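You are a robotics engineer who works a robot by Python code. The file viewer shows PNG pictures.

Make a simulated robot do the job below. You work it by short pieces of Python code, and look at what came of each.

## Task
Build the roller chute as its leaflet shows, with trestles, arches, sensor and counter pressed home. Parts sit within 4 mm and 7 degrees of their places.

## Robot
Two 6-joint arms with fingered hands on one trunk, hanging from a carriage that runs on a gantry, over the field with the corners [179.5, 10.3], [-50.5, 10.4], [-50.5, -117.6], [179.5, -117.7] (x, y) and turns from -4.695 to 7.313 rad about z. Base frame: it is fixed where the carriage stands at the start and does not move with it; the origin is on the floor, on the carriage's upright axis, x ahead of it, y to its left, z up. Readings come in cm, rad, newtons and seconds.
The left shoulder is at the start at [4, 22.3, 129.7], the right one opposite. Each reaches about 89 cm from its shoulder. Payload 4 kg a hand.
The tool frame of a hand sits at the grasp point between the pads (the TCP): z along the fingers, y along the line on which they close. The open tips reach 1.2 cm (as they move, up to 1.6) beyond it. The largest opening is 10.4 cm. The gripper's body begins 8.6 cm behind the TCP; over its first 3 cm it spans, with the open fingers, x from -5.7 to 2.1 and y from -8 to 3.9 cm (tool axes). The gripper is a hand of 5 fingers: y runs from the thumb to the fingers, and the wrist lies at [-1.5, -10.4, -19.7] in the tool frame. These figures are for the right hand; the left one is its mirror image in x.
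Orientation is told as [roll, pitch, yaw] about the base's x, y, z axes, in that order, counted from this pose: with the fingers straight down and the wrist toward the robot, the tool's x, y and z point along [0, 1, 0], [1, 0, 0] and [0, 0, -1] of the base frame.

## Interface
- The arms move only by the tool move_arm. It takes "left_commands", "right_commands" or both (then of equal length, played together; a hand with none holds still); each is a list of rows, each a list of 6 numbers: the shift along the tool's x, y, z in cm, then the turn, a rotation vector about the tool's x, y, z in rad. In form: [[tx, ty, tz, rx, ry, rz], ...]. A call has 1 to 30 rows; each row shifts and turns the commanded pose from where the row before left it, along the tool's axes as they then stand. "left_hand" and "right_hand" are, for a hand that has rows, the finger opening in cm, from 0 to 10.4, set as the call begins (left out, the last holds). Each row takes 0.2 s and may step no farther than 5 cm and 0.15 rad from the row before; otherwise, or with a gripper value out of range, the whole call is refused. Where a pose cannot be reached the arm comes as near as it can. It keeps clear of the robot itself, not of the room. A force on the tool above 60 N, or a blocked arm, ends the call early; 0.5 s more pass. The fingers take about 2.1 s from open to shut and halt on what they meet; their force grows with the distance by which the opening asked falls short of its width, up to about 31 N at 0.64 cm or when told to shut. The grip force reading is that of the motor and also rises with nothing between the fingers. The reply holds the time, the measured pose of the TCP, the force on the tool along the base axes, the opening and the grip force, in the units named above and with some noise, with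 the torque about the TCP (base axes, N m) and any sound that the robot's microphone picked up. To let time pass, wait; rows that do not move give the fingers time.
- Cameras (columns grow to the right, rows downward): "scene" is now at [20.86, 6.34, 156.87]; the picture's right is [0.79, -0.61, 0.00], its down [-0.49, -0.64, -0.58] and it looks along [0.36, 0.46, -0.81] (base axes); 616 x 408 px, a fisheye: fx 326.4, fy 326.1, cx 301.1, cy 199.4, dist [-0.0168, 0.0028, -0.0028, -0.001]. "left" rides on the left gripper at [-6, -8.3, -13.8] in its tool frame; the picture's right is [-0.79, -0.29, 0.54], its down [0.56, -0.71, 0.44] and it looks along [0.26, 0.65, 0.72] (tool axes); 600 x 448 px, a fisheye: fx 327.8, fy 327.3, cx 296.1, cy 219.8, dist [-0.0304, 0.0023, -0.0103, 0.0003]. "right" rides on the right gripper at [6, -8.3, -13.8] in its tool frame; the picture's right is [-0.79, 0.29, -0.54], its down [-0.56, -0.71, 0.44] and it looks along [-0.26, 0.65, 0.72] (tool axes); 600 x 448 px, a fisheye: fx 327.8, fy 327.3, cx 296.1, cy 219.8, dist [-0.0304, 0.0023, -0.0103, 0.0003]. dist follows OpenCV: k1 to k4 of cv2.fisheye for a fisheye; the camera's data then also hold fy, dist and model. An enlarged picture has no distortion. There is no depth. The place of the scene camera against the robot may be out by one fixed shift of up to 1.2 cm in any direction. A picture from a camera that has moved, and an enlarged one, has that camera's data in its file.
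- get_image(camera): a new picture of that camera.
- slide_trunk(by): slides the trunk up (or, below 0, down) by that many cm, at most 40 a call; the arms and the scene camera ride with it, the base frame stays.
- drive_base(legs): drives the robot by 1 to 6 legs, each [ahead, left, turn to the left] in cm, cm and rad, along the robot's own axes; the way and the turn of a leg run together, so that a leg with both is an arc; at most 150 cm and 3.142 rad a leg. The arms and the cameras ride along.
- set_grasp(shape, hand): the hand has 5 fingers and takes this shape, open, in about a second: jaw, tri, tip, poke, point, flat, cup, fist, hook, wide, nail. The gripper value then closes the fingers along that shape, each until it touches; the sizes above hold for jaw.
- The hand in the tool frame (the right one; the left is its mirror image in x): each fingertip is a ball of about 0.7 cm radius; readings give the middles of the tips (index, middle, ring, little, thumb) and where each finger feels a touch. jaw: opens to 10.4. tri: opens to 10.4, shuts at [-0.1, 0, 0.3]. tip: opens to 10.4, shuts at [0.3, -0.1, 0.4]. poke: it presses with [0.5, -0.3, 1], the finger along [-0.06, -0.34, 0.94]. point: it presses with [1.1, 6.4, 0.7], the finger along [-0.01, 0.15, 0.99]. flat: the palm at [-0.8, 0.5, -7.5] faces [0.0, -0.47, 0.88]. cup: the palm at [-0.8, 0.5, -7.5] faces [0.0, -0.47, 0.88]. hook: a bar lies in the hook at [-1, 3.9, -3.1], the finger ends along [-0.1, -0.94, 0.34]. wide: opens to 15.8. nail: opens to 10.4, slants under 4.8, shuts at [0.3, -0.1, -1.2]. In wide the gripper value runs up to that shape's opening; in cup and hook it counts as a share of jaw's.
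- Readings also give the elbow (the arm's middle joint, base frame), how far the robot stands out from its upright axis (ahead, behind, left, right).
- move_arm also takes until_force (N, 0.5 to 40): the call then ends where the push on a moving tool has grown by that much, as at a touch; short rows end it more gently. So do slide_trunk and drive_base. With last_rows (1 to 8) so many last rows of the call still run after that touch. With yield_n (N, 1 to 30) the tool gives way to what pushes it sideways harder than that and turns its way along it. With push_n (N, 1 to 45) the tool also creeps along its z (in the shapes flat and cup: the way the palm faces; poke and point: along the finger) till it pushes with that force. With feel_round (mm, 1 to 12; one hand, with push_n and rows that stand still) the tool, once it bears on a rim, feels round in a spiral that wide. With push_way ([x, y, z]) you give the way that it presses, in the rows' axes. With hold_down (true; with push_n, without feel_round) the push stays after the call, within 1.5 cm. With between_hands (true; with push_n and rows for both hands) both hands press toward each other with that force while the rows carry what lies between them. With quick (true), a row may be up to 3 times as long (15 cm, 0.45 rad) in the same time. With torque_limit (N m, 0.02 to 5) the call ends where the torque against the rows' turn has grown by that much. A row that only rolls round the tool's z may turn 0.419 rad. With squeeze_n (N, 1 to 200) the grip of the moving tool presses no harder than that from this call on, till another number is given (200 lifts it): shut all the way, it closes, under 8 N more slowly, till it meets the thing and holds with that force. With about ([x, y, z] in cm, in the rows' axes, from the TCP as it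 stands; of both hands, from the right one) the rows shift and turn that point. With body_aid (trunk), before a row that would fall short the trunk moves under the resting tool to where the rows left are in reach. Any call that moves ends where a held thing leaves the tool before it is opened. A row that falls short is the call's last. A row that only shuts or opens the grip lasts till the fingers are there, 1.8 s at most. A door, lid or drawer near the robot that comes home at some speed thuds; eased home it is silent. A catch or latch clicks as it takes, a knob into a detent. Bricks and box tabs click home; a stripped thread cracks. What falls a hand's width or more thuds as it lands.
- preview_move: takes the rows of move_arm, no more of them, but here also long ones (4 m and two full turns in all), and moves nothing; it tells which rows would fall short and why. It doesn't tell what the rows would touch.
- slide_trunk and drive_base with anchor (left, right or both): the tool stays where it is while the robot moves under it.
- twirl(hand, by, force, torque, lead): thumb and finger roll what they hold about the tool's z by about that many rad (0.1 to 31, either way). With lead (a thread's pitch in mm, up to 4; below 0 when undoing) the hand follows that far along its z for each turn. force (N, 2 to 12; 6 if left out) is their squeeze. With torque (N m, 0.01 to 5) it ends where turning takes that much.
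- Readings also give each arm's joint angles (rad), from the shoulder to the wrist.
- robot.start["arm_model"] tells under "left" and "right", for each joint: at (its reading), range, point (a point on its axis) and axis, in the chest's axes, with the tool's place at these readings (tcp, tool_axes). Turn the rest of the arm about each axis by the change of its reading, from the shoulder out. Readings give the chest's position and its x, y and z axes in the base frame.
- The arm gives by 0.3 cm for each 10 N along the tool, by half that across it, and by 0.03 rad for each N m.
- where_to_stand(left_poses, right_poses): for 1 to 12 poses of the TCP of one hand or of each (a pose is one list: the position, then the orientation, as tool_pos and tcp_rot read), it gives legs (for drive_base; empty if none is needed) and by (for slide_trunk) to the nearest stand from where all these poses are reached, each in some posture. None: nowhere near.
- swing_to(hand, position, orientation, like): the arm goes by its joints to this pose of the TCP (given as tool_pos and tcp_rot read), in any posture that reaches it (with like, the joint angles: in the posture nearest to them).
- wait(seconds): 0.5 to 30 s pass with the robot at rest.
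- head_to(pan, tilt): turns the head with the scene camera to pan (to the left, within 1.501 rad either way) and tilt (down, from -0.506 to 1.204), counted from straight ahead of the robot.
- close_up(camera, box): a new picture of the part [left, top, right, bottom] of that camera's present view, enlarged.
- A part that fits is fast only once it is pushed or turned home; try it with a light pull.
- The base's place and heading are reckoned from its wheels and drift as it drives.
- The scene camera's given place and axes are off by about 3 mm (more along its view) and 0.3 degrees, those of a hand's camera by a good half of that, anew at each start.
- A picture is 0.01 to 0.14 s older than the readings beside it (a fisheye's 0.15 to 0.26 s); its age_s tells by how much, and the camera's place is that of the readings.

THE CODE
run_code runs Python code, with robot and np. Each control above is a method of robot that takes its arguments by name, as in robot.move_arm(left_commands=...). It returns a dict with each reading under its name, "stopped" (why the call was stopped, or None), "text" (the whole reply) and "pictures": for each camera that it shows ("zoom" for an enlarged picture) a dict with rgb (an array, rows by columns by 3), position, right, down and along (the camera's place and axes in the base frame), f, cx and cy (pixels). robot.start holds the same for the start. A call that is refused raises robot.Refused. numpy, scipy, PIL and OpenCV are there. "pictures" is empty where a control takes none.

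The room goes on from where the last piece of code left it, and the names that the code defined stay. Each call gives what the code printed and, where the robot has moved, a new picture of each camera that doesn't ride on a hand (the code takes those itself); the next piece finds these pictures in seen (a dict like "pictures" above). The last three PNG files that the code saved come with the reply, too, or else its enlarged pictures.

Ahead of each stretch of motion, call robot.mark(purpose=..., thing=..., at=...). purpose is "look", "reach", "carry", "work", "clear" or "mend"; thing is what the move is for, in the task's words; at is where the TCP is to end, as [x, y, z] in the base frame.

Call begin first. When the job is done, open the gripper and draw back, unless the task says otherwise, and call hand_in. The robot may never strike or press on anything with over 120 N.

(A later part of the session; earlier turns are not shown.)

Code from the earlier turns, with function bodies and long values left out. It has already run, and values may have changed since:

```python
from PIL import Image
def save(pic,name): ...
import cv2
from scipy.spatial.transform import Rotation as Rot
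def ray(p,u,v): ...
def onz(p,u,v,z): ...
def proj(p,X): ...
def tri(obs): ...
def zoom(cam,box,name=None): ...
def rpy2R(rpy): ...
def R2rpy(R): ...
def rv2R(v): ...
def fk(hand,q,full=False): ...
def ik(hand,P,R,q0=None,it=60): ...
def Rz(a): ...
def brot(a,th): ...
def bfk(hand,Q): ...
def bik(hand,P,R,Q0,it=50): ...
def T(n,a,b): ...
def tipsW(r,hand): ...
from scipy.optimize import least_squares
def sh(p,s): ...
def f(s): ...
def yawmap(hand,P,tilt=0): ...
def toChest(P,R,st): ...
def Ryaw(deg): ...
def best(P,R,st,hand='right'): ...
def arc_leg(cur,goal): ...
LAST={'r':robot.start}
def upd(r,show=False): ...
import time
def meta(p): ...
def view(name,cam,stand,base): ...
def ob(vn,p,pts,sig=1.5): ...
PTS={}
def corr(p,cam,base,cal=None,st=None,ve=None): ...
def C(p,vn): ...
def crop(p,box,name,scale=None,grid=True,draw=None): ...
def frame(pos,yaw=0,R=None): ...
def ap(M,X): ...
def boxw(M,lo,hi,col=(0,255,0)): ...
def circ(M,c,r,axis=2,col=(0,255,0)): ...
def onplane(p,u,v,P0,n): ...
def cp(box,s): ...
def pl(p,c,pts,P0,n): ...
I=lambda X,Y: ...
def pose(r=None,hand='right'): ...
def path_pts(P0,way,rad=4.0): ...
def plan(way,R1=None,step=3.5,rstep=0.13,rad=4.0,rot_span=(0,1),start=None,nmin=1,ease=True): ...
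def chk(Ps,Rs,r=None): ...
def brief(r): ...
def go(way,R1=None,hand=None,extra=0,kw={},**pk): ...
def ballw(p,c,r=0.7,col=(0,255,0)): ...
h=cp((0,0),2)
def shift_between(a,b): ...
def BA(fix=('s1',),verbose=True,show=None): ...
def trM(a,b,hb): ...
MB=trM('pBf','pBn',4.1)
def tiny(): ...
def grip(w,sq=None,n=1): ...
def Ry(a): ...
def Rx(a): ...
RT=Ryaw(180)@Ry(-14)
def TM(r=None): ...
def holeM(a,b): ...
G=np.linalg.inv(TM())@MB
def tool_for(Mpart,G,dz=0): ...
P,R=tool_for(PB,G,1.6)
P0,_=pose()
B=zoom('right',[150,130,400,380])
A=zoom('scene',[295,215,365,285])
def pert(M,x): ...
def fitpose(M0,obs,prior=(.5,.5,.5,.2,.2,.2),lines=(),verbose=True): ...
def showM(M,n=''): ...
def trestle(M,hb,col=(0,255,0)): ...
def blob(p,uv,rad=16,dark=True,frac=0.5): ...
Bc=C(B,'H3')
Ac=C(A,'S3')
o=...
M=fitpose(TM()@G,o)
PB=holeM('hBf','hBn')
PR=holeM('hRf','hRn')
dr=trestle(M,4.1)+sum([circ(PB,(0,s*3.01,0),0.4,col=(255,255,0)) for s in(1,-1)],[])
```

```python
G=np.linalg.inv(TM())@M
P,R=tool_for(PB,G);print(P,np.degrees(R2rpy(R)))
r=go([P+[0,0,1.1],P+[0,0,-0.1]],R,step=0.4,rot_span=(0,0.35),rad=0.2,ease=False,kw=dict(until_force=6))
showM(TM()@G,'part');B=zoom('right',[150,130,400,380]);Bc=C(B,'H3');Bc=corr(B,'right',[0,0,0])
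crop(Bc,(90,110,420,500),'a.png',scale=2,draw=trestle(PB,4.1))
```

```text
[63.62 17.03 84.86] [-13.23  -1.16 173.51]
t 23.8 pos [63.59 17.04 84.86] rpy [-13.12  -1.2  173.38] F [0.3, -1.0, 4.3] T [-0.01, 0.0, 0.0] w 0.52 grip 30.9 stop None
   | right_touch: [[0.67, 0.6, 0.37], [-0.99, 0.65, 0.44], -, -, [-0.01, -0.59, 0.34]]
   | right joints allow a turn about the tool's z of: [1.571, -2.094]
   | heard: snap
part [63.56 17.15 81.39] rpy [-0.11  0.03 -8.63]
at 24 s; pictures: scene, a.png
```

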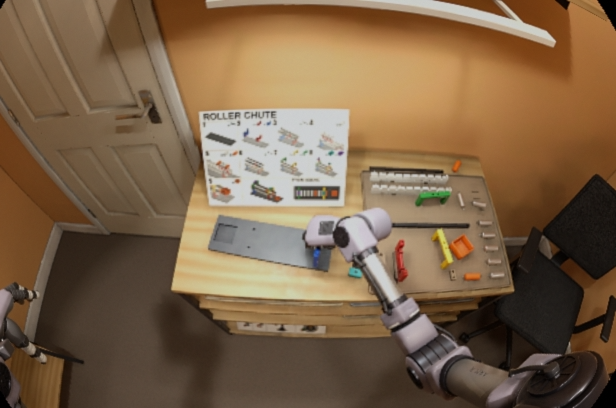

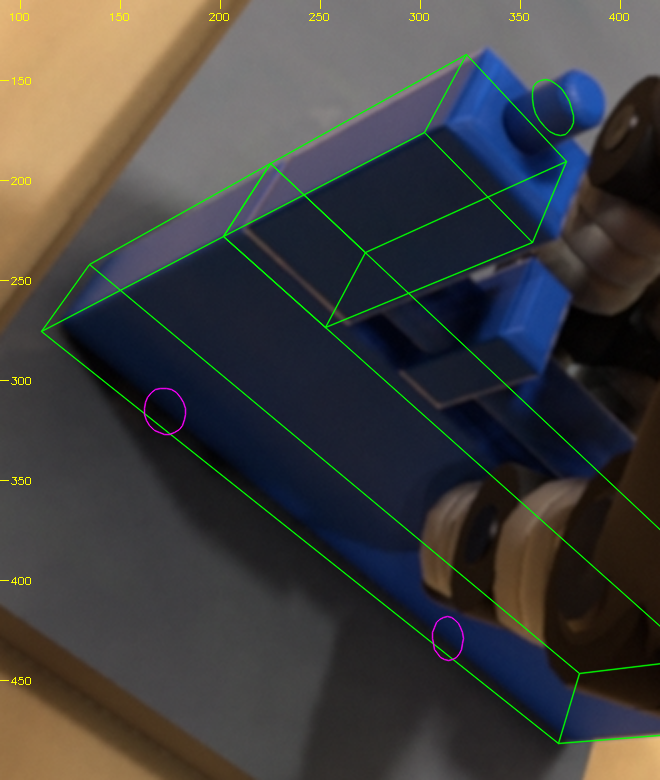

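```python
def down_way():
    _,R=pose();return [float(x) for x in R.T@np.array([0,0,-1.])]
def press(n,rows=4,**kw):
    r=upd(robot.move_arm(right_commands=[[0]*6]*rows,push_n=n,push_way=down_way(),**kw));brief(r);return r
def HC(box,vn=None):
    return corr(zoom('right',box),'right',[0,0,0])
robot.mark(purpose='work',thing='blue trestle',at=[63.6,17.0,84.6])
r=press(20,rows=5)
Bc=HC([150,130,400,380]);crop(Bc,(90,110,420,500),'a.png',scale=2,draw=trestle(PB,4.1))
```

```text
t 25.1 pos [63.67 17.14 84.8 ] rpy [-13.35  -1.38 173.21] F [1.7, -5.7, 17.8] T [-0.01, -0.03, -0.01] w 0.57 grip 31.0 stop None
   | right_mean force: [1.95, -5.56, 16.43]
   | right_touch: [[0.55, 0.69, 0.32], [-1.0, 0.57, 0.32], -, -, [0.01, -0.62, 0.21]]
   | right joints allow a turn about the tool's z of: [1.571, -2.094]
at 25 s; pictures: scene, a.png
```

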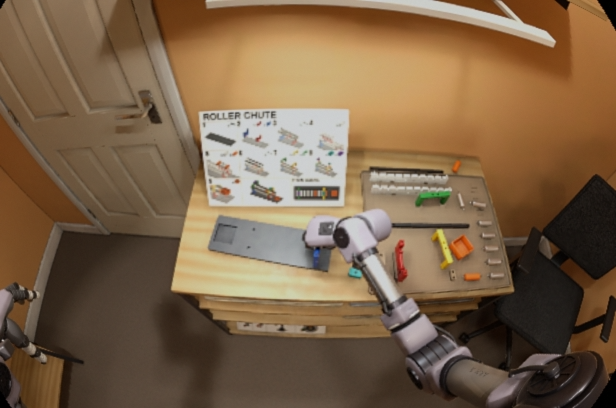

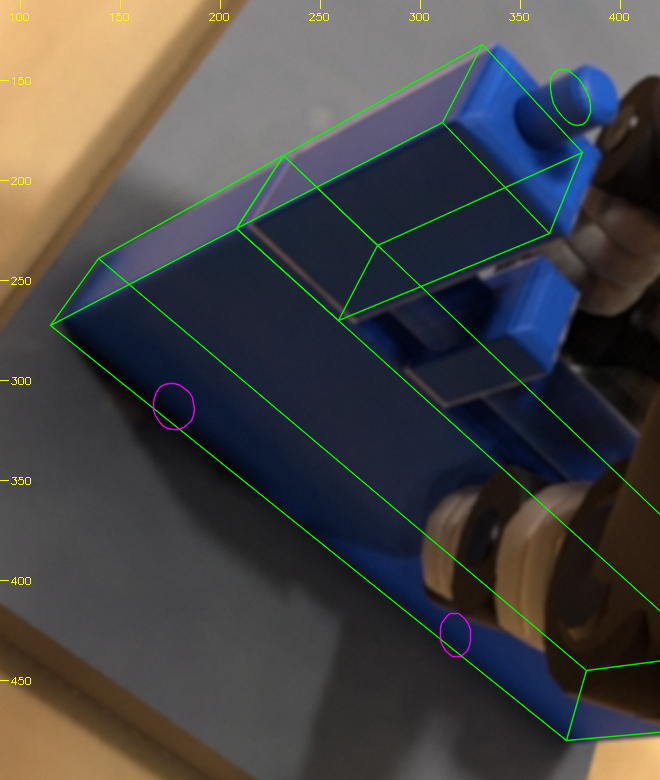

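```python
B7=zoom('right',[170,200,270,300]);A8=zoom('scene',[290,235,345,290]);B8=zoom('right',[230,280,330,380])
B7c=corr(B7,'right',[0,0,0]);A8c=corr(A8,'scene',[68.05,-41.59,2.104])
crop(B7c,(0,0,600,600),'a.png',scale=1);crop(A8c,(150,100,450,400),'b.png',scale=3);save(B8,'c.png')
```

```text
at 25 s; pictures: a.png, b.png, c.png
```

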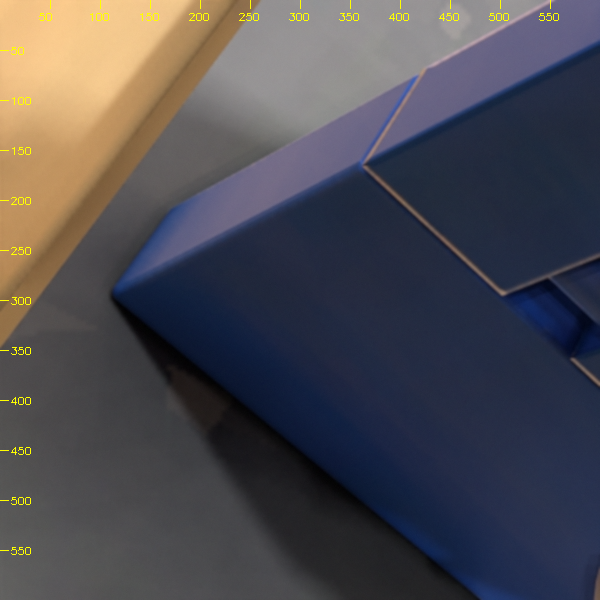

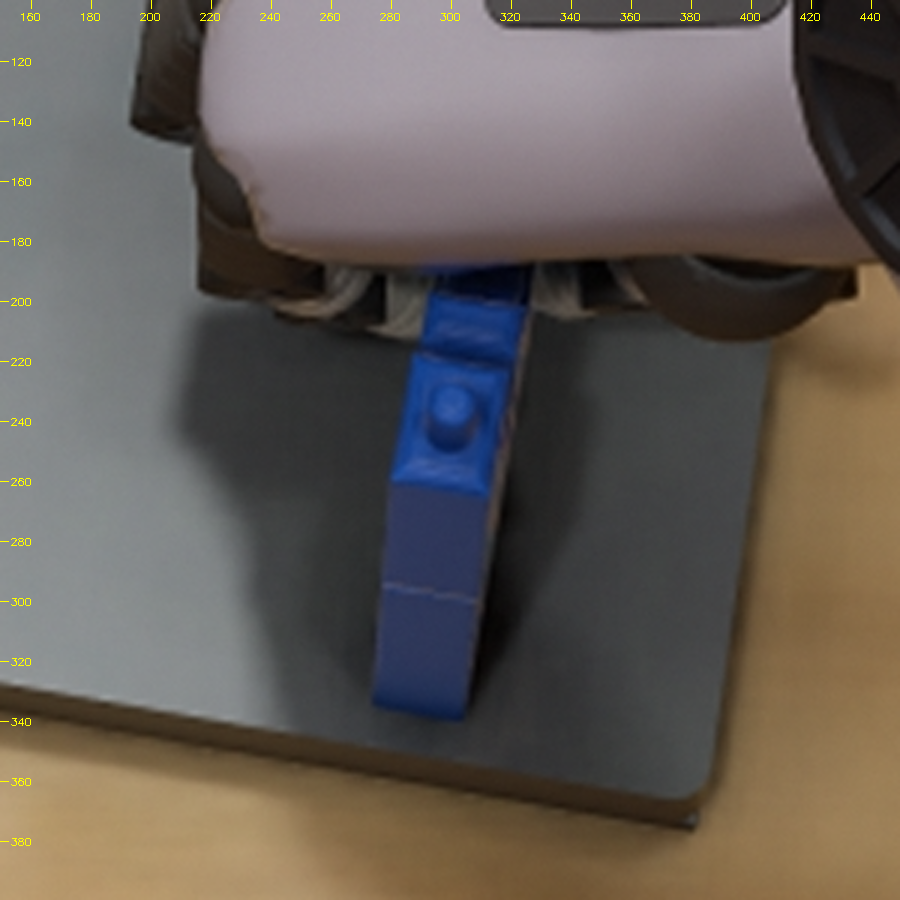

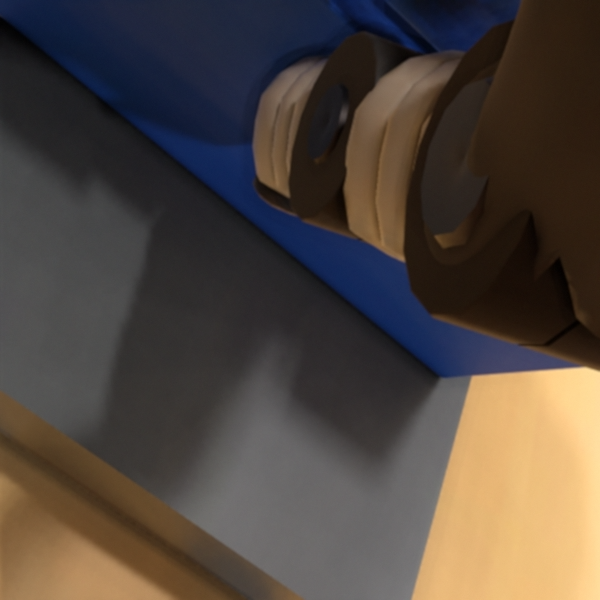

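```python
def rows_world(ds):
    _,R=pose();return [[float(x) for x in R.T@np.array(d,float)]+[0,0,0] for d in ds]
def release(w,ds=((0,0,0),(0,0,0),(0,0,0))):
    r=upd(robot.move_arm(right_commands=rows_world(ds),right_hand=w));brief(r);return r
robot.mark(purpose='clear',thing='blue trestle',at=[63.6,17.0,91.5])
r=release(3.4,[(0,0,0.25),(0,0,0.1),(0,0,0),(0,0,0)])
MR=trM('pRf','pRn',2.05);showM(MR)
robot.mark(purpose='reach',thing='red trestle',at=[86.5,12.7,83.1])
P0,_=pose()
r=go([[P0[0],P0[1],92.6],[86.5,12.75,92.6],[86.5,12.75,85.8]],RT,rot_span=(0.2,0.8),rad=3.0)
Bc=HC([150,130,400,380]);crop(Bc,(0,0,600,600),'a.png',scale=1,draw=trestle(MR,2.05))
```

```text
t 26.4 pos [63.6  16.99 84.38] rpy [-13.35  -1.38 173.21] F [0.8, -0.1, -0.2] T [0.03, 0.0, 0.01] w 3.22 grip 0.0 stop None
   | right_mean force: [-0.64, 0.16, 0.93]
   | right joints allow a turn about the tool's z of: [1.571, -2.094]
 [86.51 12.74 81.48] rpy [ 0.    0.   -0.22]
t 29.3 pos [86.4  12.91 85.79] rpy [ -13.69   -0.11 -179.68] F [0.0, 0.1, 0.8] T [0.02, 0.01, 0.03] w 3.57 grip 0.0 stop None
   | right joints allow a turn about the tool's z of: [3.84, -1.571]
at 29 s; pictures: scene, a.png
```

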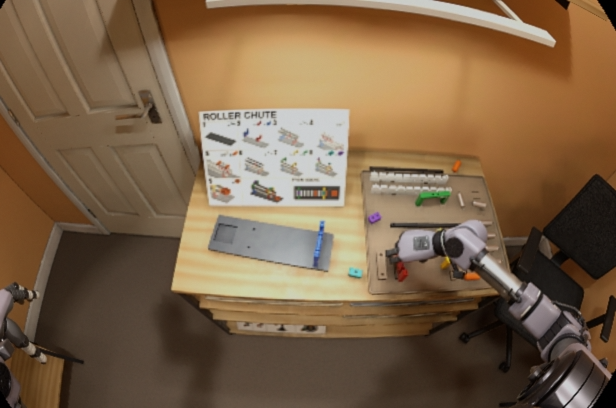

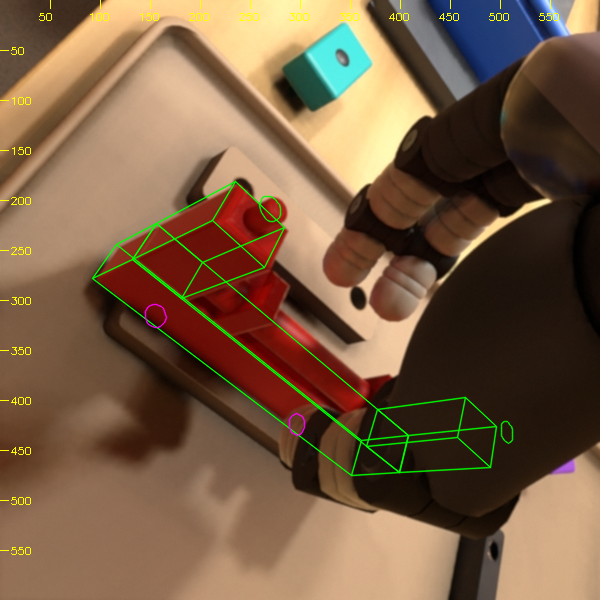

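```python
r=go([[86.5,12.76,83.08]],RT,step=1.5,kw=dict(until_force=5))
assert not r['stopped']
r=grip(0)
G=np.linalg.inv(TM())@MR
P,R=tool_for(PR,G,1.6);print(P,np.degrees(R2rpy(R)))
P0,_=pose()
way=[P0+[0,0,3],[80,13.5,93.8],[52,19,93.8],P+[0,0,2.5],P]
rows,Ps,Rs=plan(way,R,step=3.2,rot_span=(0.15,0.85),rad=4);print(len(rows),chk(Ps,Rs));print(Ps)
print(robot.preview_move(right_commands=rows)['text']);tiny()
```

```text
t 30.8 pos [86.75 12.79 83.1 ] rpy [ -13.98    0.34 -179.91] F [-0.4, 0.1, -0.2] T [-0.04, -0.02, -0.02] w 3.57 grip 0.0 stop None
   | right joints allow a turn about the tool's z of: [4.014, -1.92]
t 32.5 pos [86.64 12.59 83.17] rpy [ -13.98    0.34 -179.91] F [-1.0, 1.0, 0.0] T [0.01, 0.04, 0.03] w 0.9 grip 30.8 stop None
   | right_mean force: [-0.26, -0.05, 0.06]
   | right_touch: [[0.64, 0.54, 0.44], [-0.99, 0.55, 0.34], -, -, [0.02, -0.72, 0.21]]
   | right joints allow a turn about the tool's z of: [4.014, -1.92]
tips [[0.6, 1.02, 0.39], [-0.99, 0.98, 0.39], [-2.6, -0.74, -5.57], [-4.23, -1.05, -6.24], [-0.03, -1.19, 0.26]]
[44.36 19.91 84.68] [-13.98   0.34 171.69]
18 {'margin': np.float64(0.19), 'err': np.float64(0.0), 'dq': np.float64(0.18), 'q': array([ 0.6 , -0.2 ,  0.  ,  0.81,  0.2 , -0.84, -1.  ])}
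[[86.61 12.59 84.77]
 [85.26 12.78 87.62]
 [83.24 13.06 90.08]
 [80.97 13.39 92.29]
 [78.11 13.88 93.58]
 [74.99 14.48 93.8 ]
 [71.85 15.1  93.8 ]
 [68.72 15.72 93.8 ]
 [65.58 16.33 93.8 ]
 [62.45 16.95 93.8 ]
 [59.31 17.56 93.8 ]
 [56.18 18.18 93.8 ]
 [53.07 18.76 93.42]
 [50.2  19.2  92.11]
 [47.74 19.51 90.11]
 [45.46 19.78 87.89]
 [44.37 19.91 85.8 ]
 [44.36 19.91 84.68]]
every row is in reach
right fingertips at the last pose, as now bent (base frame): [[43.3, 19.8, 84.3], [43.5, 21.3, 84.7], [45.2, 21.2, 90.9], [45.7, 22.5, 92.0], [45.6, 20.0, 84.5]]
at 33 s; pictures: scene, t.png
```

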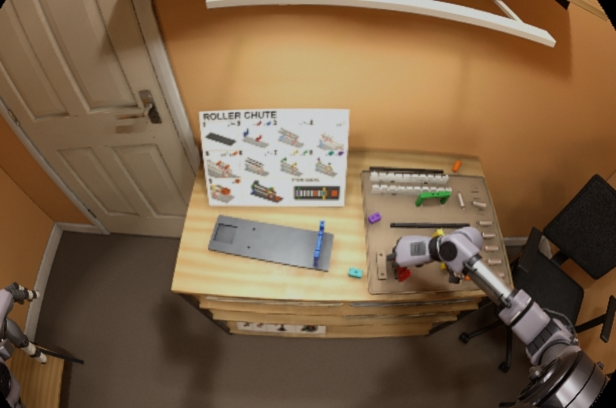

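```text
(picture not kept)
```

```python
robot.mark(purpose='carry',thing='red trestle',at=[44.3,20.0,83.1])
way=[P0+[0,0,4],[79,13.5,93.8],[52,19,93.8],P+[0,0,2.5],P]
r=go(way,R,step=3.2,rot_span=(0.15,0.85),rad=4)
view('H4','right','s1',[68.05,-41.59,2.104]);view('S4','scene','s1',[68.05,-41.59,2.104])
B=zoom('right',[150,130,400,380]);A=zoom('scene',[225,205,295,275])
dr=trestle(TM()@G,2.05)+sum([circ(PR,(0,s*3.01,0),0.4,col=(255,255,0)) for s in(1,-1)],[])
crop(C(B,'H4'),(60,100,560,520),'a.png',scale=2,draw=dr);crop(C(A,'S4'),(130,200,430,500),'b.png',scale=3,draw=dr)
```

```text
t 36.6 pos [44.46 20.04 84.85] rpy [-14.32   0.11 171.6 ] F [0.4, -0.1, -0.4] T [0.0, 0.0, 0.0] w 0.58 grip 31.1 stop None
   | right_touch: [[0.59, 0.58, 0.4], [-0.89, 0.53, 0.37], -, -, [-0.04, -0.69, 0.17]]
   | right joints allow a turn about the tool's z of: [0.349, -0.349]
at 37 s; pictures: scene, a.png, b.png
```

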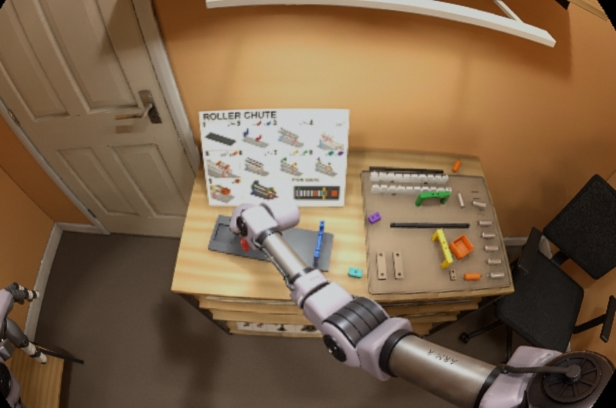

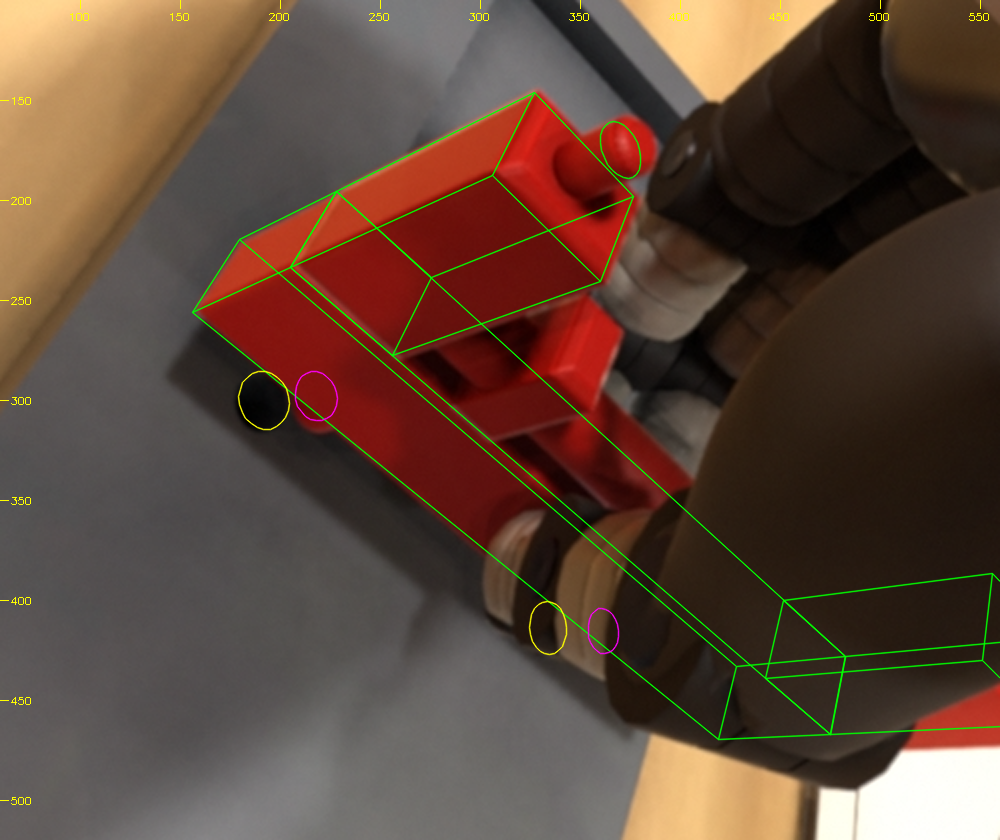

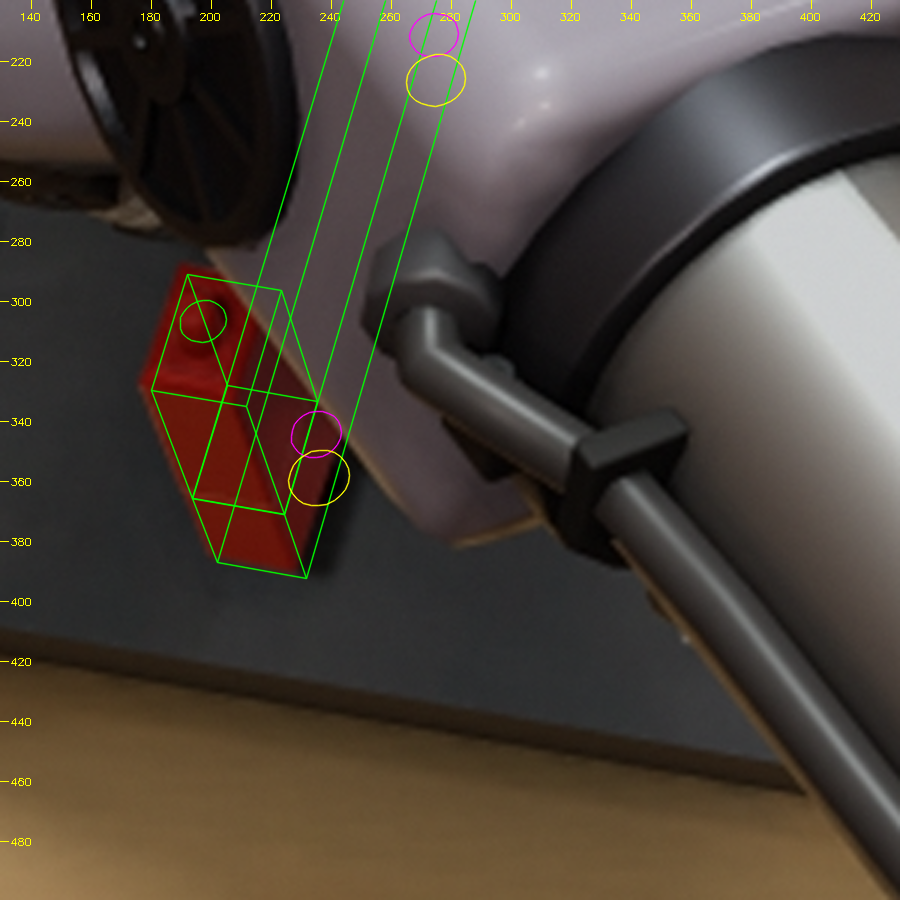

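```python
Bc=C(B,'H4');c=cp((60,100),2)
o=[(Bc,X,c(*uv)) for X,uv in [((0.6,-5.25,0),(196,314)),((-0.6,-5.25,0),(241,242)),((0.6,-5.25,2.05),(296,268)),((0.6,-5.25,5.35),(498,174)),((-0.6,-5.25,5.35),(538,90)),((0.6,-3.67,2.05),(398,357))]]
L=[(Bc,(0.6,5.25,0),(0.6,5.25,5.35),c(915,749)),(Bc,(0.6,5.25,0),(0.6,5.25,5.35),c(998,747)),(Bc,(0.6,-5.25,0),(0.6,5.25,0),c(480,552))]
M=fitpose(TM()@G,o,lines=L,prior=(.15,.15,.1,.03,.05,.06));showM(M)
hole=onz(Bc,*blob(Bc,c(262,402),rad=20),81.39);print(hole,PTS['hRn']);showM(PR)
G=np.linalg.inv(TM())@M
PR2=PR.copy();PR2[:2,3]+=(hole-PTS['hRn'])[:2]
P,R=tool_for(PR2,G);print(P,np.degrees(R2rpy(R)))
r=go([P+[0,0,1.1],P+[0,0,-0.25]],R,step=0.4,rot_span=(0,0.35),rad=0.2,ease=False,kw=dict(until_force=8))
showM(TM()@G,'part')
Bc=HC([150,130,400,380]);crop(Bc,(60,100,560,520),'a.png',scale=2,draw=trestle(PR2,2.05))
```

```text
shift [0.15 0.04 0.1 ] rot deg [ 0.34 -0.15 -1.4 ] res [ 0.  -0.2  1.5  0.1 -0.5 -0.2 -0.3 -0.4  0.9  0.7 -1.2  0.3  0.  -0.7  0.4]
 [44.5  20.23 83.26] rpy [  0.68   0.09 -10.1 ]
[43.88 17.07 81.39] [43.8  17.1  81.39]
 [44.25 20.08 81.39] rpy [ 0.    0.   -8.62]
[44.29 19.88 82.98] [-13.64   0.19 173.09]
t 38.3 pos [44.2  19.96 83.68] rpy [-13.52   0.34 172.92] F [-0.2, -0.6, 0.2] T [0.0, 0.0, 0.02] w 0.57 grip 31.1 stop stopped in row 6 (right hand): the force on the tool changed by as much as was asked; the commanded pose now lies on the row's line, as far along as the tool got
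   | right_touch: [[0.6, 0.46, 0.3], [-1.01, 0.46, 0.41], -, -, [-0.06, -0.72, 0.09]]
   | right joints allow a turn about the tool's z of: [0.349, -0.349]
   | stopped in row 6 (right hand): the force on the tool changed by as much as was asked; the commanded pose now lies on the row's line, as far along as the tool got
part [44.24 20.13 82.09] rpy [-0.12 -0.16 -8.79]
at 38 s; pictures: scene, a.png
```

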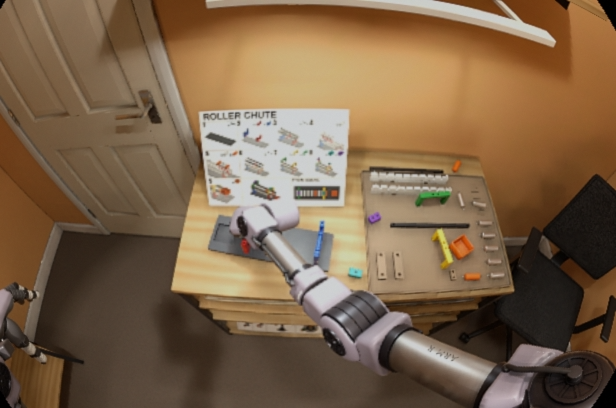

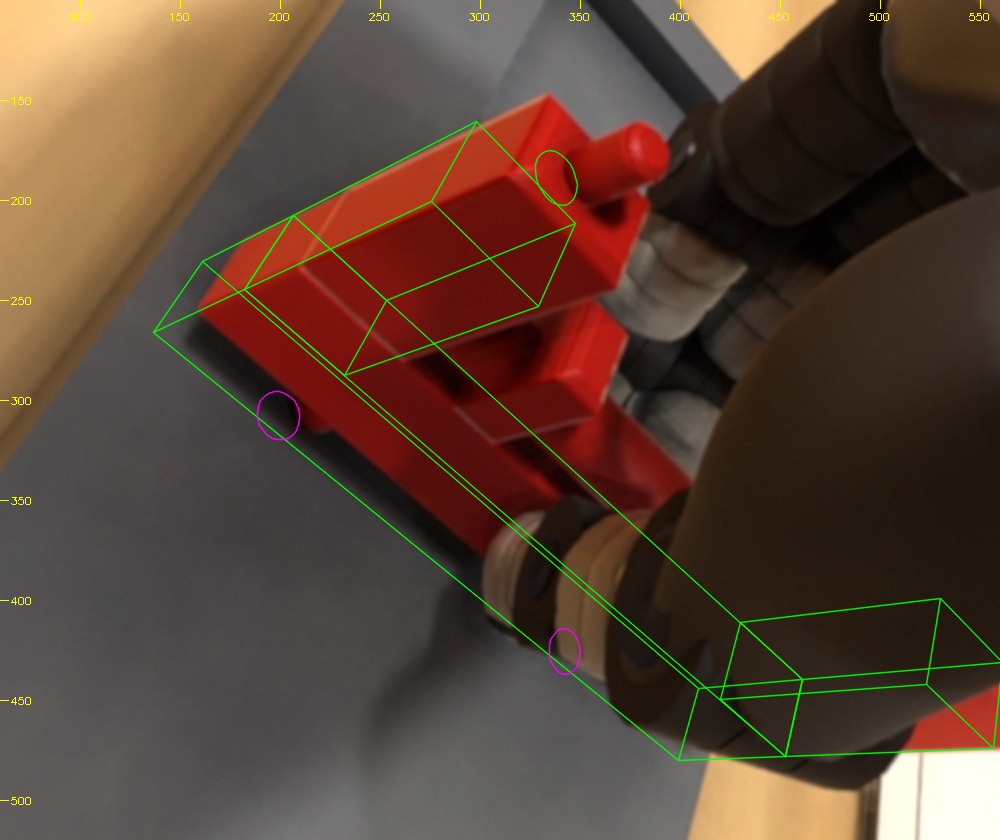

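```python
def gam(p,g=0.5):
    q=dict(p);q['rgb']=(255*(p['rgb']/255.)**g).astype(np.uint8);return q
o=[(Bc,X,c(*uv)) for X,uv in [((0.6,-5.25,0),(199,308)),((0.6,-5.25,2.05),(301,266)),((0.6,-5.25,5.35),(508,175)),((-0.6,-5.25,5.35),(549,94)),((0.6,-3.67,2.05),(402,361))]]
L=[(Bc,(0.6,5.25,0),(0.6,5.25,5.35),c(915,752)),(Bc,(0.6,5.25,0),(0.6,5.25,5.35),c(998,751)),(Bc,(0.6,-5.25,0),(0.6,5.25,0),c(480,552))]
M=fitpose(TM()@G,o,lines=L,prior=(.1,.1,.15,.03,.05,.06));showM(M);showM(PR2)
B9=HC([205,225,295,315])
dr=sum([circ(PR2,(0,s*3.01,0),0.4,col=(255,255,0))+circ(M,(0,s*3.01,-0.8),0.38,col=(255,0,255)) for s in(1,-1)],[])
crop(gam(B9),(100,100,400,400),'a.png',scale=3,draw=dr)
```

```text
shift [0.01 0.   0.11] rot deg [-0.8   0.27 -0.21] res [ 0.5  0.9 -0.   0.  -0.3  0.3  0.6  0.1 -0.9 -1.6  0.3 -0.3  0.1]
 [44.25 20.13 82.2 ] rpy [-0.92  0.11 -9.  ]
 [44.33 20.05 81.39] rpy [ 0.    0.   -8.62]
at 38 s; pictures: a.png
```

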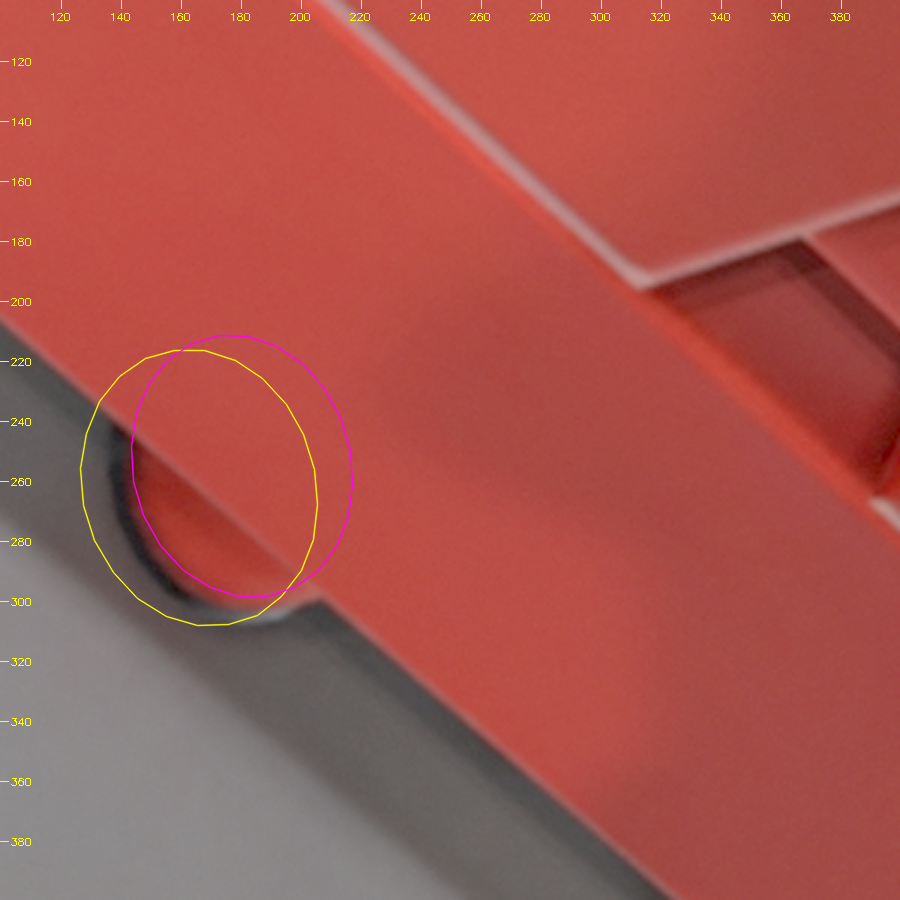

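```python
G=np.linalg.inv(TM())@M
robot.mark(purpose='work',thing='red trestle',at=[44.25,19.95,82.8])
r=press(18,rows=2,feel_round=2)
Bc=HC([150,130,400,380]);crop(Bc,(60,100,560,520),'a.png',scale=2,draw=trestle(PR,2.05))
```

```text
t 40.2 pos [44.04 19.88 83.  ] rpy [-14.15   0.23 173.55] F [1.3, -0.6, 0.7] T [0.04, -0.02, 0.02] w 0.66 grip 30.3 stop stopped in row 2 (right hand): it sank and bears again, or is held from two sides; the commanded pose is now the measured one
   | right_mean force: [1.33, -3.15, 6.56]
   | right_touch: [[0.69, 0.59, 0.31], [-0.92, 0.51, 0.32], -, -, [0.03, -0.63, 0.23]]
   | right joints allow a turn about the tool's z of: [0.524, -0.175]
   | the right tool went since the first touch: [0.0, -0.02, -0.03]
   | heard: snap
   | stopped in row 2 (right hand): it sank and bears again, or is held from two sides; the commanded pose is now the measured one
at 40 s; pictures: scene, a.png
```

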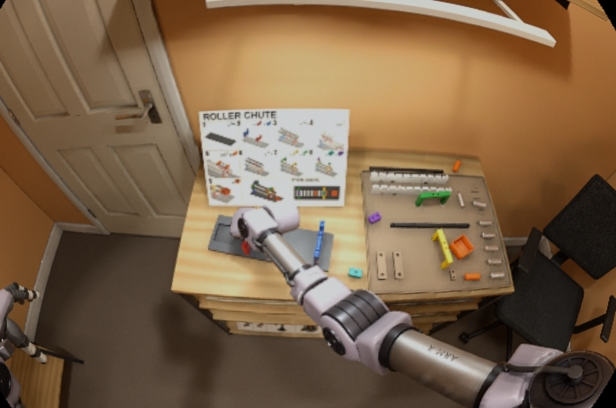

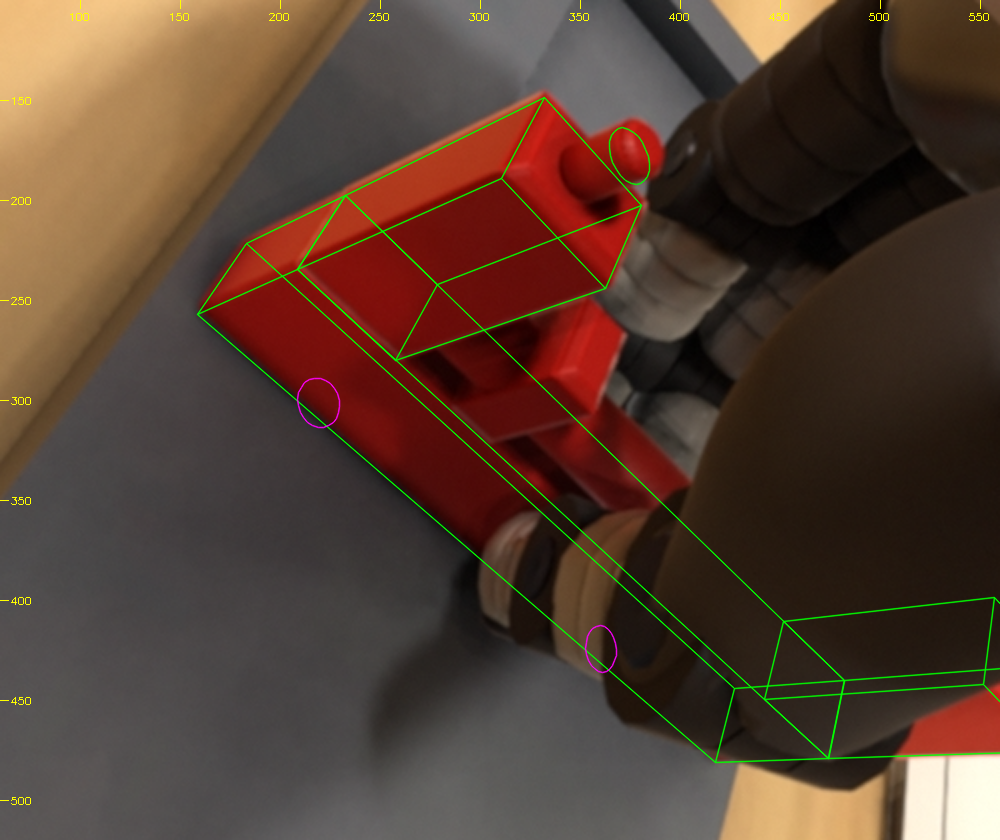

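```python
robot.mark(purpose='clear',thing='red trestle',at=[44.1,19.9,93])
r=release(2.8)
def stand_scores(poses,cands,hand='right'):
    # poses: list of (P,R); cands: array (X,Y,h,Z)
    Ps=[];Rs=[]
    for X,Y,hh,Z in cands:
        Rb=Rz(hh)
        for P,R in poses: Ps.append(Rb.T@(np.array(P,float)-[X,Y,Z]));Rs.append(Rb.T@R)
    Ps=np.array(Ps);Rs=np.array(Rs);sc=np.full(len(Ps),-9.);QQ=np.zeros((len(Ps),7))
    for s in ([0.3,0.5,0,1.5,0.5,-1.2,0.4],[0,0.8,0,1.5,1.3,-1.0,-1.0],[0.2,0.8,0,1.5,-0.5,-1.2,1.5]):
        Q,e,mg=bik(hand,Ps,Rs,np.tile(s,(len(Ps),1)),30)
        mg=np.minimum(mg,np.minimum(-Q[:,5]-0.25,np.minimum(1.35-Q[:,1],Q[:,3]-0.55)))
        v=np.where(e<0.1,mg,-1-e*0.1);b=v>sc;sc[b]=v[b];QQ[b]=Q[b]
    return sc.reshape(len(cands),len(poses)),QQ.reshape(len(cands),len(poses),7)
import itertools
def search(poses,Xs,Ys,hs,Zs=(139.7,),top=6):
    c=np.array(list(itertools.product(Xs,Ys,hs,Zs)));sc,Q=stand_scores(poses,c);m=sc.min(1)
    for i in np.argsort(-m)[:top]:print(c[i],round(m[i],2),sc[i])
    return c,sc,Q
tl=Ry(14)
poses=[((93.5,37.7,83.3),Ryaw(90)@tl),((93.5,42.7,83.3),Ryaw(90)@tl),((93.5,42.7,90),Ryaw(90)@tl),((54.4,21.8,88),Ryaw(81.5)@Ry(8)),((53.4,15.4,88),Ryaw(81.5)@Ry(8)),((53.4,15.4,94),Ryaw(81.5)@Ry(8)),((75,28,94),Ryaw(85)@tl)]
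t0=time.time();search(poses,range(65,111,7),range(-40,-9,6),np.arange(1.9,3.0,0.2),(139.7,145));print(time.time()-t0)
zoom('scene',[440,0,600,110],'a.png')
```

```text
t 42.0 pos [44.29 19.81 82.93] rpy [-14.04   0.23 173.55] F [0.0, 0.2, -0.6] T [0.0, -0.02, 0.02] w 2.89 grip 0.1 stop None
   | right_mean force: [0.17, 0.32, 0.61]
   | right joints allow a turn about the tool's z of: [0.524, -0.175]
[ 93.  -34.    2.7 139.7] 0.21 [0.28 0.23 0.25 0.36 0.23 0.21 0.66]
[100.  -28.    2.9 145. ] 0.2 [0.3  0.2  0.32 0.31 0.29 0.28 0.72]
[ 93.  -40.    2.7 139.7] 0.2 [0.22 0.2  0.28 0.34 0.35 0.34 0.76]
[ 86.  -40.    2.5 139.7] 0.18 [0.28 0.26 0.4  0.33 0.21 0.18 0.8 ]
[ 79.  -40.    2.5 139.7] 0.16 [0.16 0.2  0.27 0.4  0.27 0.25 0.68]
[100.  -22.    2.9 145. ] 0.16 [0.4  0.32 0.26 0.3  0.19 0.16 0.61]
2.8338475227355957
at 42 s; pictures: scene, a.png
```

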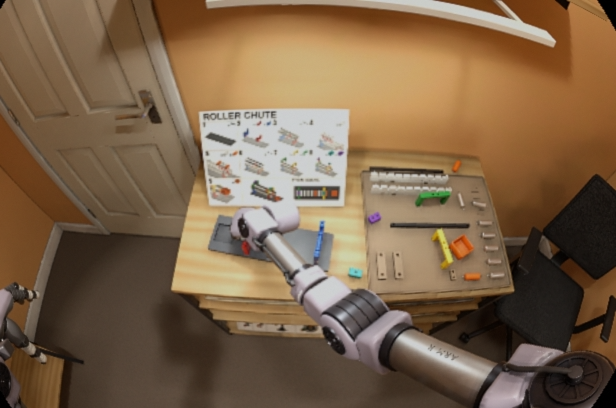

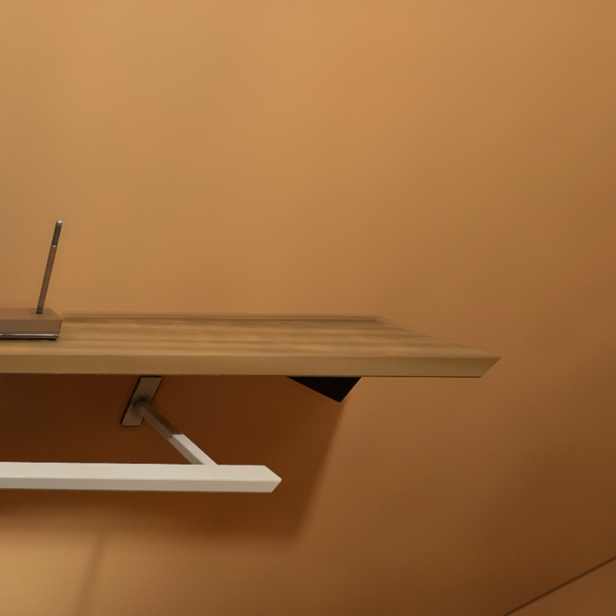

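```python
tl=Ry(-6)
poses=[((92.6,37.7,82.4),Ryaw(90)@tl),((92.6,42.7,82.4),Ryaw(90)@tl),((92.6,42.7,91),Ryaw(90)@tl),((53,22,87),Ryaw(81.5)@Ry(-12)),((52,15.6,87),Ryaw(81.5)@Ry(-12)),((52,15.6,94),Ryaw(81.5)@Ry(-12)),((75,28,94),Ryaw(85)@tl)]
c,sc,Q=search(poses,range(68,104,4),range(-44,-20,4),np.arange(2.1,2.95,0.1),(139.7,),top=10)
m=sc.min(1)
for hh in np.arange(2.1,2.95,0.1):
    i=np.argmax(np.where(np.abs(c[:,2]-hh)<0.01,m,-9));print(c[i],sc[i])
print(Q[np.argmax(m)]);tiny()
```

```text
[ 80.  -40.    2.6 139.7] 0.25 [0.44 0.25 0.33 0.36 0.31 0.3  0.54]
[ 76.  -40.    2.6 139.7] 0.24 [0.35 0.24 0.25 0.47 0.35 0.34 0.57]
[ 84.  -40.    2.7 139.7] 0.23 [0.45 0.32 0.23 0.3  0.38 0.37 0.52]
[ 80.  -36.    2.6 139.7] 0.22 [0.48 0.42 0.23 0.36 0.24 0.22 0.48]
[ 88.  -36.    2.7 139.7] 0.2 [0.56 0.51 0.25 0.2  0.28 0.27 0.42]
[ 84.  -36.    2.6 139.7] 0.19 [0.57 0.49 0.35 0.28 0.22 0.19 0.46]
[ 72.  -40.    2.6 139.7] 0.18 [0.25 0.19 0.18 0.52 0.39 0.36 0.37]
[ 72.  -36.    2.5 139.7] 0.18 [0.37 0.33 0.24 0.35 0.21 0.18 0.58]
[ 68.  -36.    2.5 139.7] 0.17 [0.27 0.25 0.17 0.4  0.26 0.23 0.48]
[ 80.  -40.    2.5 139.7] 0.15 [0.49 0.15 0.49 0.19 0.23 0.2  0.55]
[ 68.  -40.    2.1 139.7] [ 0.01 -1.38  0.05  0.11  0.01 -1.36  0.55]
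[ 76.  -40.    2.2 139.7] [ 0.2  -1.22  0.26 -0.22  0.02 -1.2   0.5 ]
[ 68.  -36.    2.3 139.7] [0.43 0.24 0.52 0.21 0.08 0.03 0.61]
[ 68.  -36.    2.4 139.7] [0.36 0.32 0.35 0.3  0.17 0.13 0.61]
[ 72.  -36.    2.5 139.7] [0.37 0.33 0.24 0.35 0.21 0.18 0.58]
[ 80.  -40.    2.6 139.7] [0.44 0.25 0.33 0.36 0.31 0.3  0.54]
[ 84.  -40.    2.7 139.7] [0.45 0.32 0.23 0.3  0.38 0.37 0.52]
[ 88.  -40.    2.8 139.7] [0.46 0.37 0.13 0.22 0.38 0.35 0.51]
[ 88.  -44.    2.9 139.7] [0.31 0.03 0.12 0.22 0.41 0.33 0.24]
[[-0.25  0.81  0.    1.12  0.2  -0.69  1.13]
 [ 0.03  0.78  0.    0.8   0.29 -0.6   0.85]
 [-0.29  1.02  0.    1.23  0.44 -0.78  1.09]
 [ 0.49  0.03  0.    0.91 -0.66 -1.35  1.23]
 [ 0.4  -0.09  0.    1.05 -0.76 -1.43  1.24]
 [ 0.41 -0.1   0.    1.27 -0.76 -1.6   1.09]
 [-0.11  0.62  0.    1.74 -0.02 -1.46  1.21]]
at 42 s; pictures: t.png
```

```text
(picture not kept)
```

```python
for n in('r1a','r2a','r2b'):print(n,PTS[n])
rc=(PTS['r2a']+PTS['r2b'])/2
robot.mark(purpose='reach',thing='side rail',at=[92.6,37.7,82.5])
P0,_=pose();RR=Ryaw(89.6)@Ry(-6)
way=[[P0[0],P0[1],93.5],[72,25,94],[92.6,37.7,91.5],[92.6,37.7,86.8]]
rows,Ps,Rs=plan(way,RR,step=3.6,rot_span=(0.15,0.85),rad=4);print(len(rows),chk(Ps,Rs));pv=robot.preview_move(right_commands=rows)['text'];print(pv)
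assert 'every row' in pv
r=go(way,RR,step=3.6,rot_span=(0.15,0.85),rad=4)
H5=robot.get_image(camera='right')['pictures']['right'];save(H5,'a.png')
```

```text
r1a [81.35 42.76 84.63]
r2a [81.34 37.77 84.59]
r2b [106.67  37.5   84.81]
20 {'margin': np.float64(0.18), 'err': np.float64(0.01), 'dq': np.float64(0.17), 'q': array([ 0.52,  0.48,  0.  ,  0.75,  0.13, -0.73,  0.31])}
every row is in reach
right fingertips at the last pose, as now bent (base frame): [[91.9, 39.7, 86.2], [93.6, 39.7, 86.2], [94.6, 36.9, 92.4], [96.1, 36.6, 93.1], [92.6, 35.4, 86.3]]
t 46.4 pos [92.61 37.57 86.43] rpy [-5.61  0.4  89.78] F [0.1, 0.6, 0.4] T [0.02, 0.01, -0.03] w 2.9 grip 0.0 stop None
   | right joints allow a turn about the tool's z of: [0.698, -0.524]
at 46 s; pictures: scene, a.png
```

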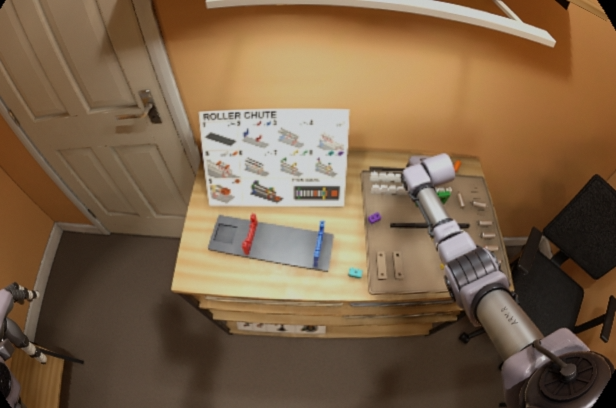

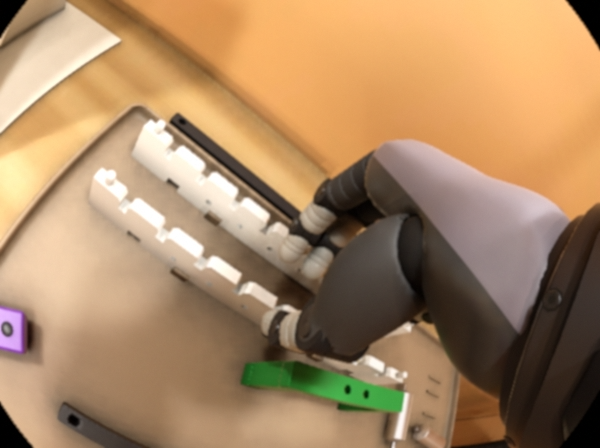

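```python
def base_now(): return LAST['r']['robot x, y, heading']
def full(cam):
    return robot.get_image(camera=cam)['pictures'][cam]
def look(cam,X,half=50,F=None):
    F=F or full(cam);u,v=proj(corr(F,cam,base_now()),X)
    H_,W_=F['rgb'].shape[:2]
    return zoom(cam,[max(0,u-half),max(0,v-half),min(W_,u+half),min(H_,v+half)])
def sheet(items,name,size=300,scale=2,cols=3,g=1.0):
    # items: (pic, centre uv, drawlist, label); returns list of mappers sheet px -> pic px
    tiles=[];maps=[]
    for k,(p,uv,dr,lab) in enumerate(items):
        hs=size//scale//2*1;l=int(round(uv[0]))-hs;t=int(round(uv[1]))-hs
        pad=cv2.copyMakeBorder(gam(p,g)['rgb'],700,700,700,700,cv2.BORDER_CONSTANT)
        im=cv2.resize(pad[t+700:t+700+2*hs,l+700:l+700+2*hs],None,fx=scale,fy=scale,interpolation=cv2.INTER_CUBIC).copy()
        f=lambda q:(int(round((q[0]-l+0.5)*scale-0.5)),int(round((q[1]-t+0.5)*scale-0.5)))
        for poly,col in dr or []:
            pts=[f(proj(p,X)) for X in poly]
            if len(pts)==1: cv2.drawMarker(im,pts[0],col,cv2.MARKER_CROSS,9,1)
            for a,b_ in zip(pts[:-1],pts[1:]):cv2.line(im,a,b_,col,1,cv2.LINE_AA)
        cv2.putText(im,lab,(4,14),0,0.5,(255,0,255),1);im[:,-1]=0;im[-1]=0;tiles.append(im)
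        ox,oy=(k%cols)*im.shape[1],(k//cols)*im.shape[0]
        maps.append(lambda X,Y,l=l,t=t,ox=ox,oy=oy:(l+(X-ox+0.5)/scale-0.5,t+(Y-oy+0.5)/scale-0.5))
    while len(tiles)%cols and len(tiles)>cols:tiles.append(np.zeros_like(tiles[0]))
    Image.fromarray(np.vstack([np.hstack(tiles[i:i+cols]) for i in range(0,len(tiles),cols)])).save(name);return maps
def rail(M,col=(0,255,0)):
    d=boxw(M,(-13.6,-0.38,0),(13.6,0.38,3.3),col)
    for s in(1,-1):
        d+=circ(M,(s*12.68,0,4.15),0.26,col=col)+[(ap(M,[(s*9.83+a,-0.38,b) for a,b in[(-.5,0),(-.45,.6),(.45,.6),(.5,0)]]),col)]
    for k in range(-4,5): d+=[(ap(M,[(k*2.8+a,-0.38,b) for a,b in[(-.4,3.3),(-.23,3.0),(-.23,2.2),(.23,2.2),(.23,3.0),(.4,3.3)]]),col)]
    return d
view('H5','right','s1',base_now());view('S5','scene','s1',base_now())
PTS['qBf']=ap(PB,(0,4.6,8.3));PTS['qBn']=ap(PB,(0,-4.6,8.3));PTS['qRf']=ap(PR,(0,4.6,6.25));PTS['qRn']=ap(PR,(0,-4.6,6.25))
names=['r1a','r2a','r2b','gh1','bar1a'];Z5=[look('right',PTS[n],F=H5) for n in names];A=zoom('scene',[235,205,335,275])
mk=lambda ns:[([PTS[n]],(255,0,0)) for n in ns]
it=[(C(p,'H5'),proj(C(p,'H5'),PTS[n]),mk([n]+(['gh2'] if n=='gh1' else [])),n) for p,n in zip(Z5,names)]
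mp=sheet(it,'a.png',size=360,scale=2,g=1.5)
crop(C(A,'S5'),(0,100,616,520),'b.png',scale=2,draw=mk(['qBf','qBn','qRf','qRn']))
```

```text
at 46 s; pictures: a.png, b.png
```

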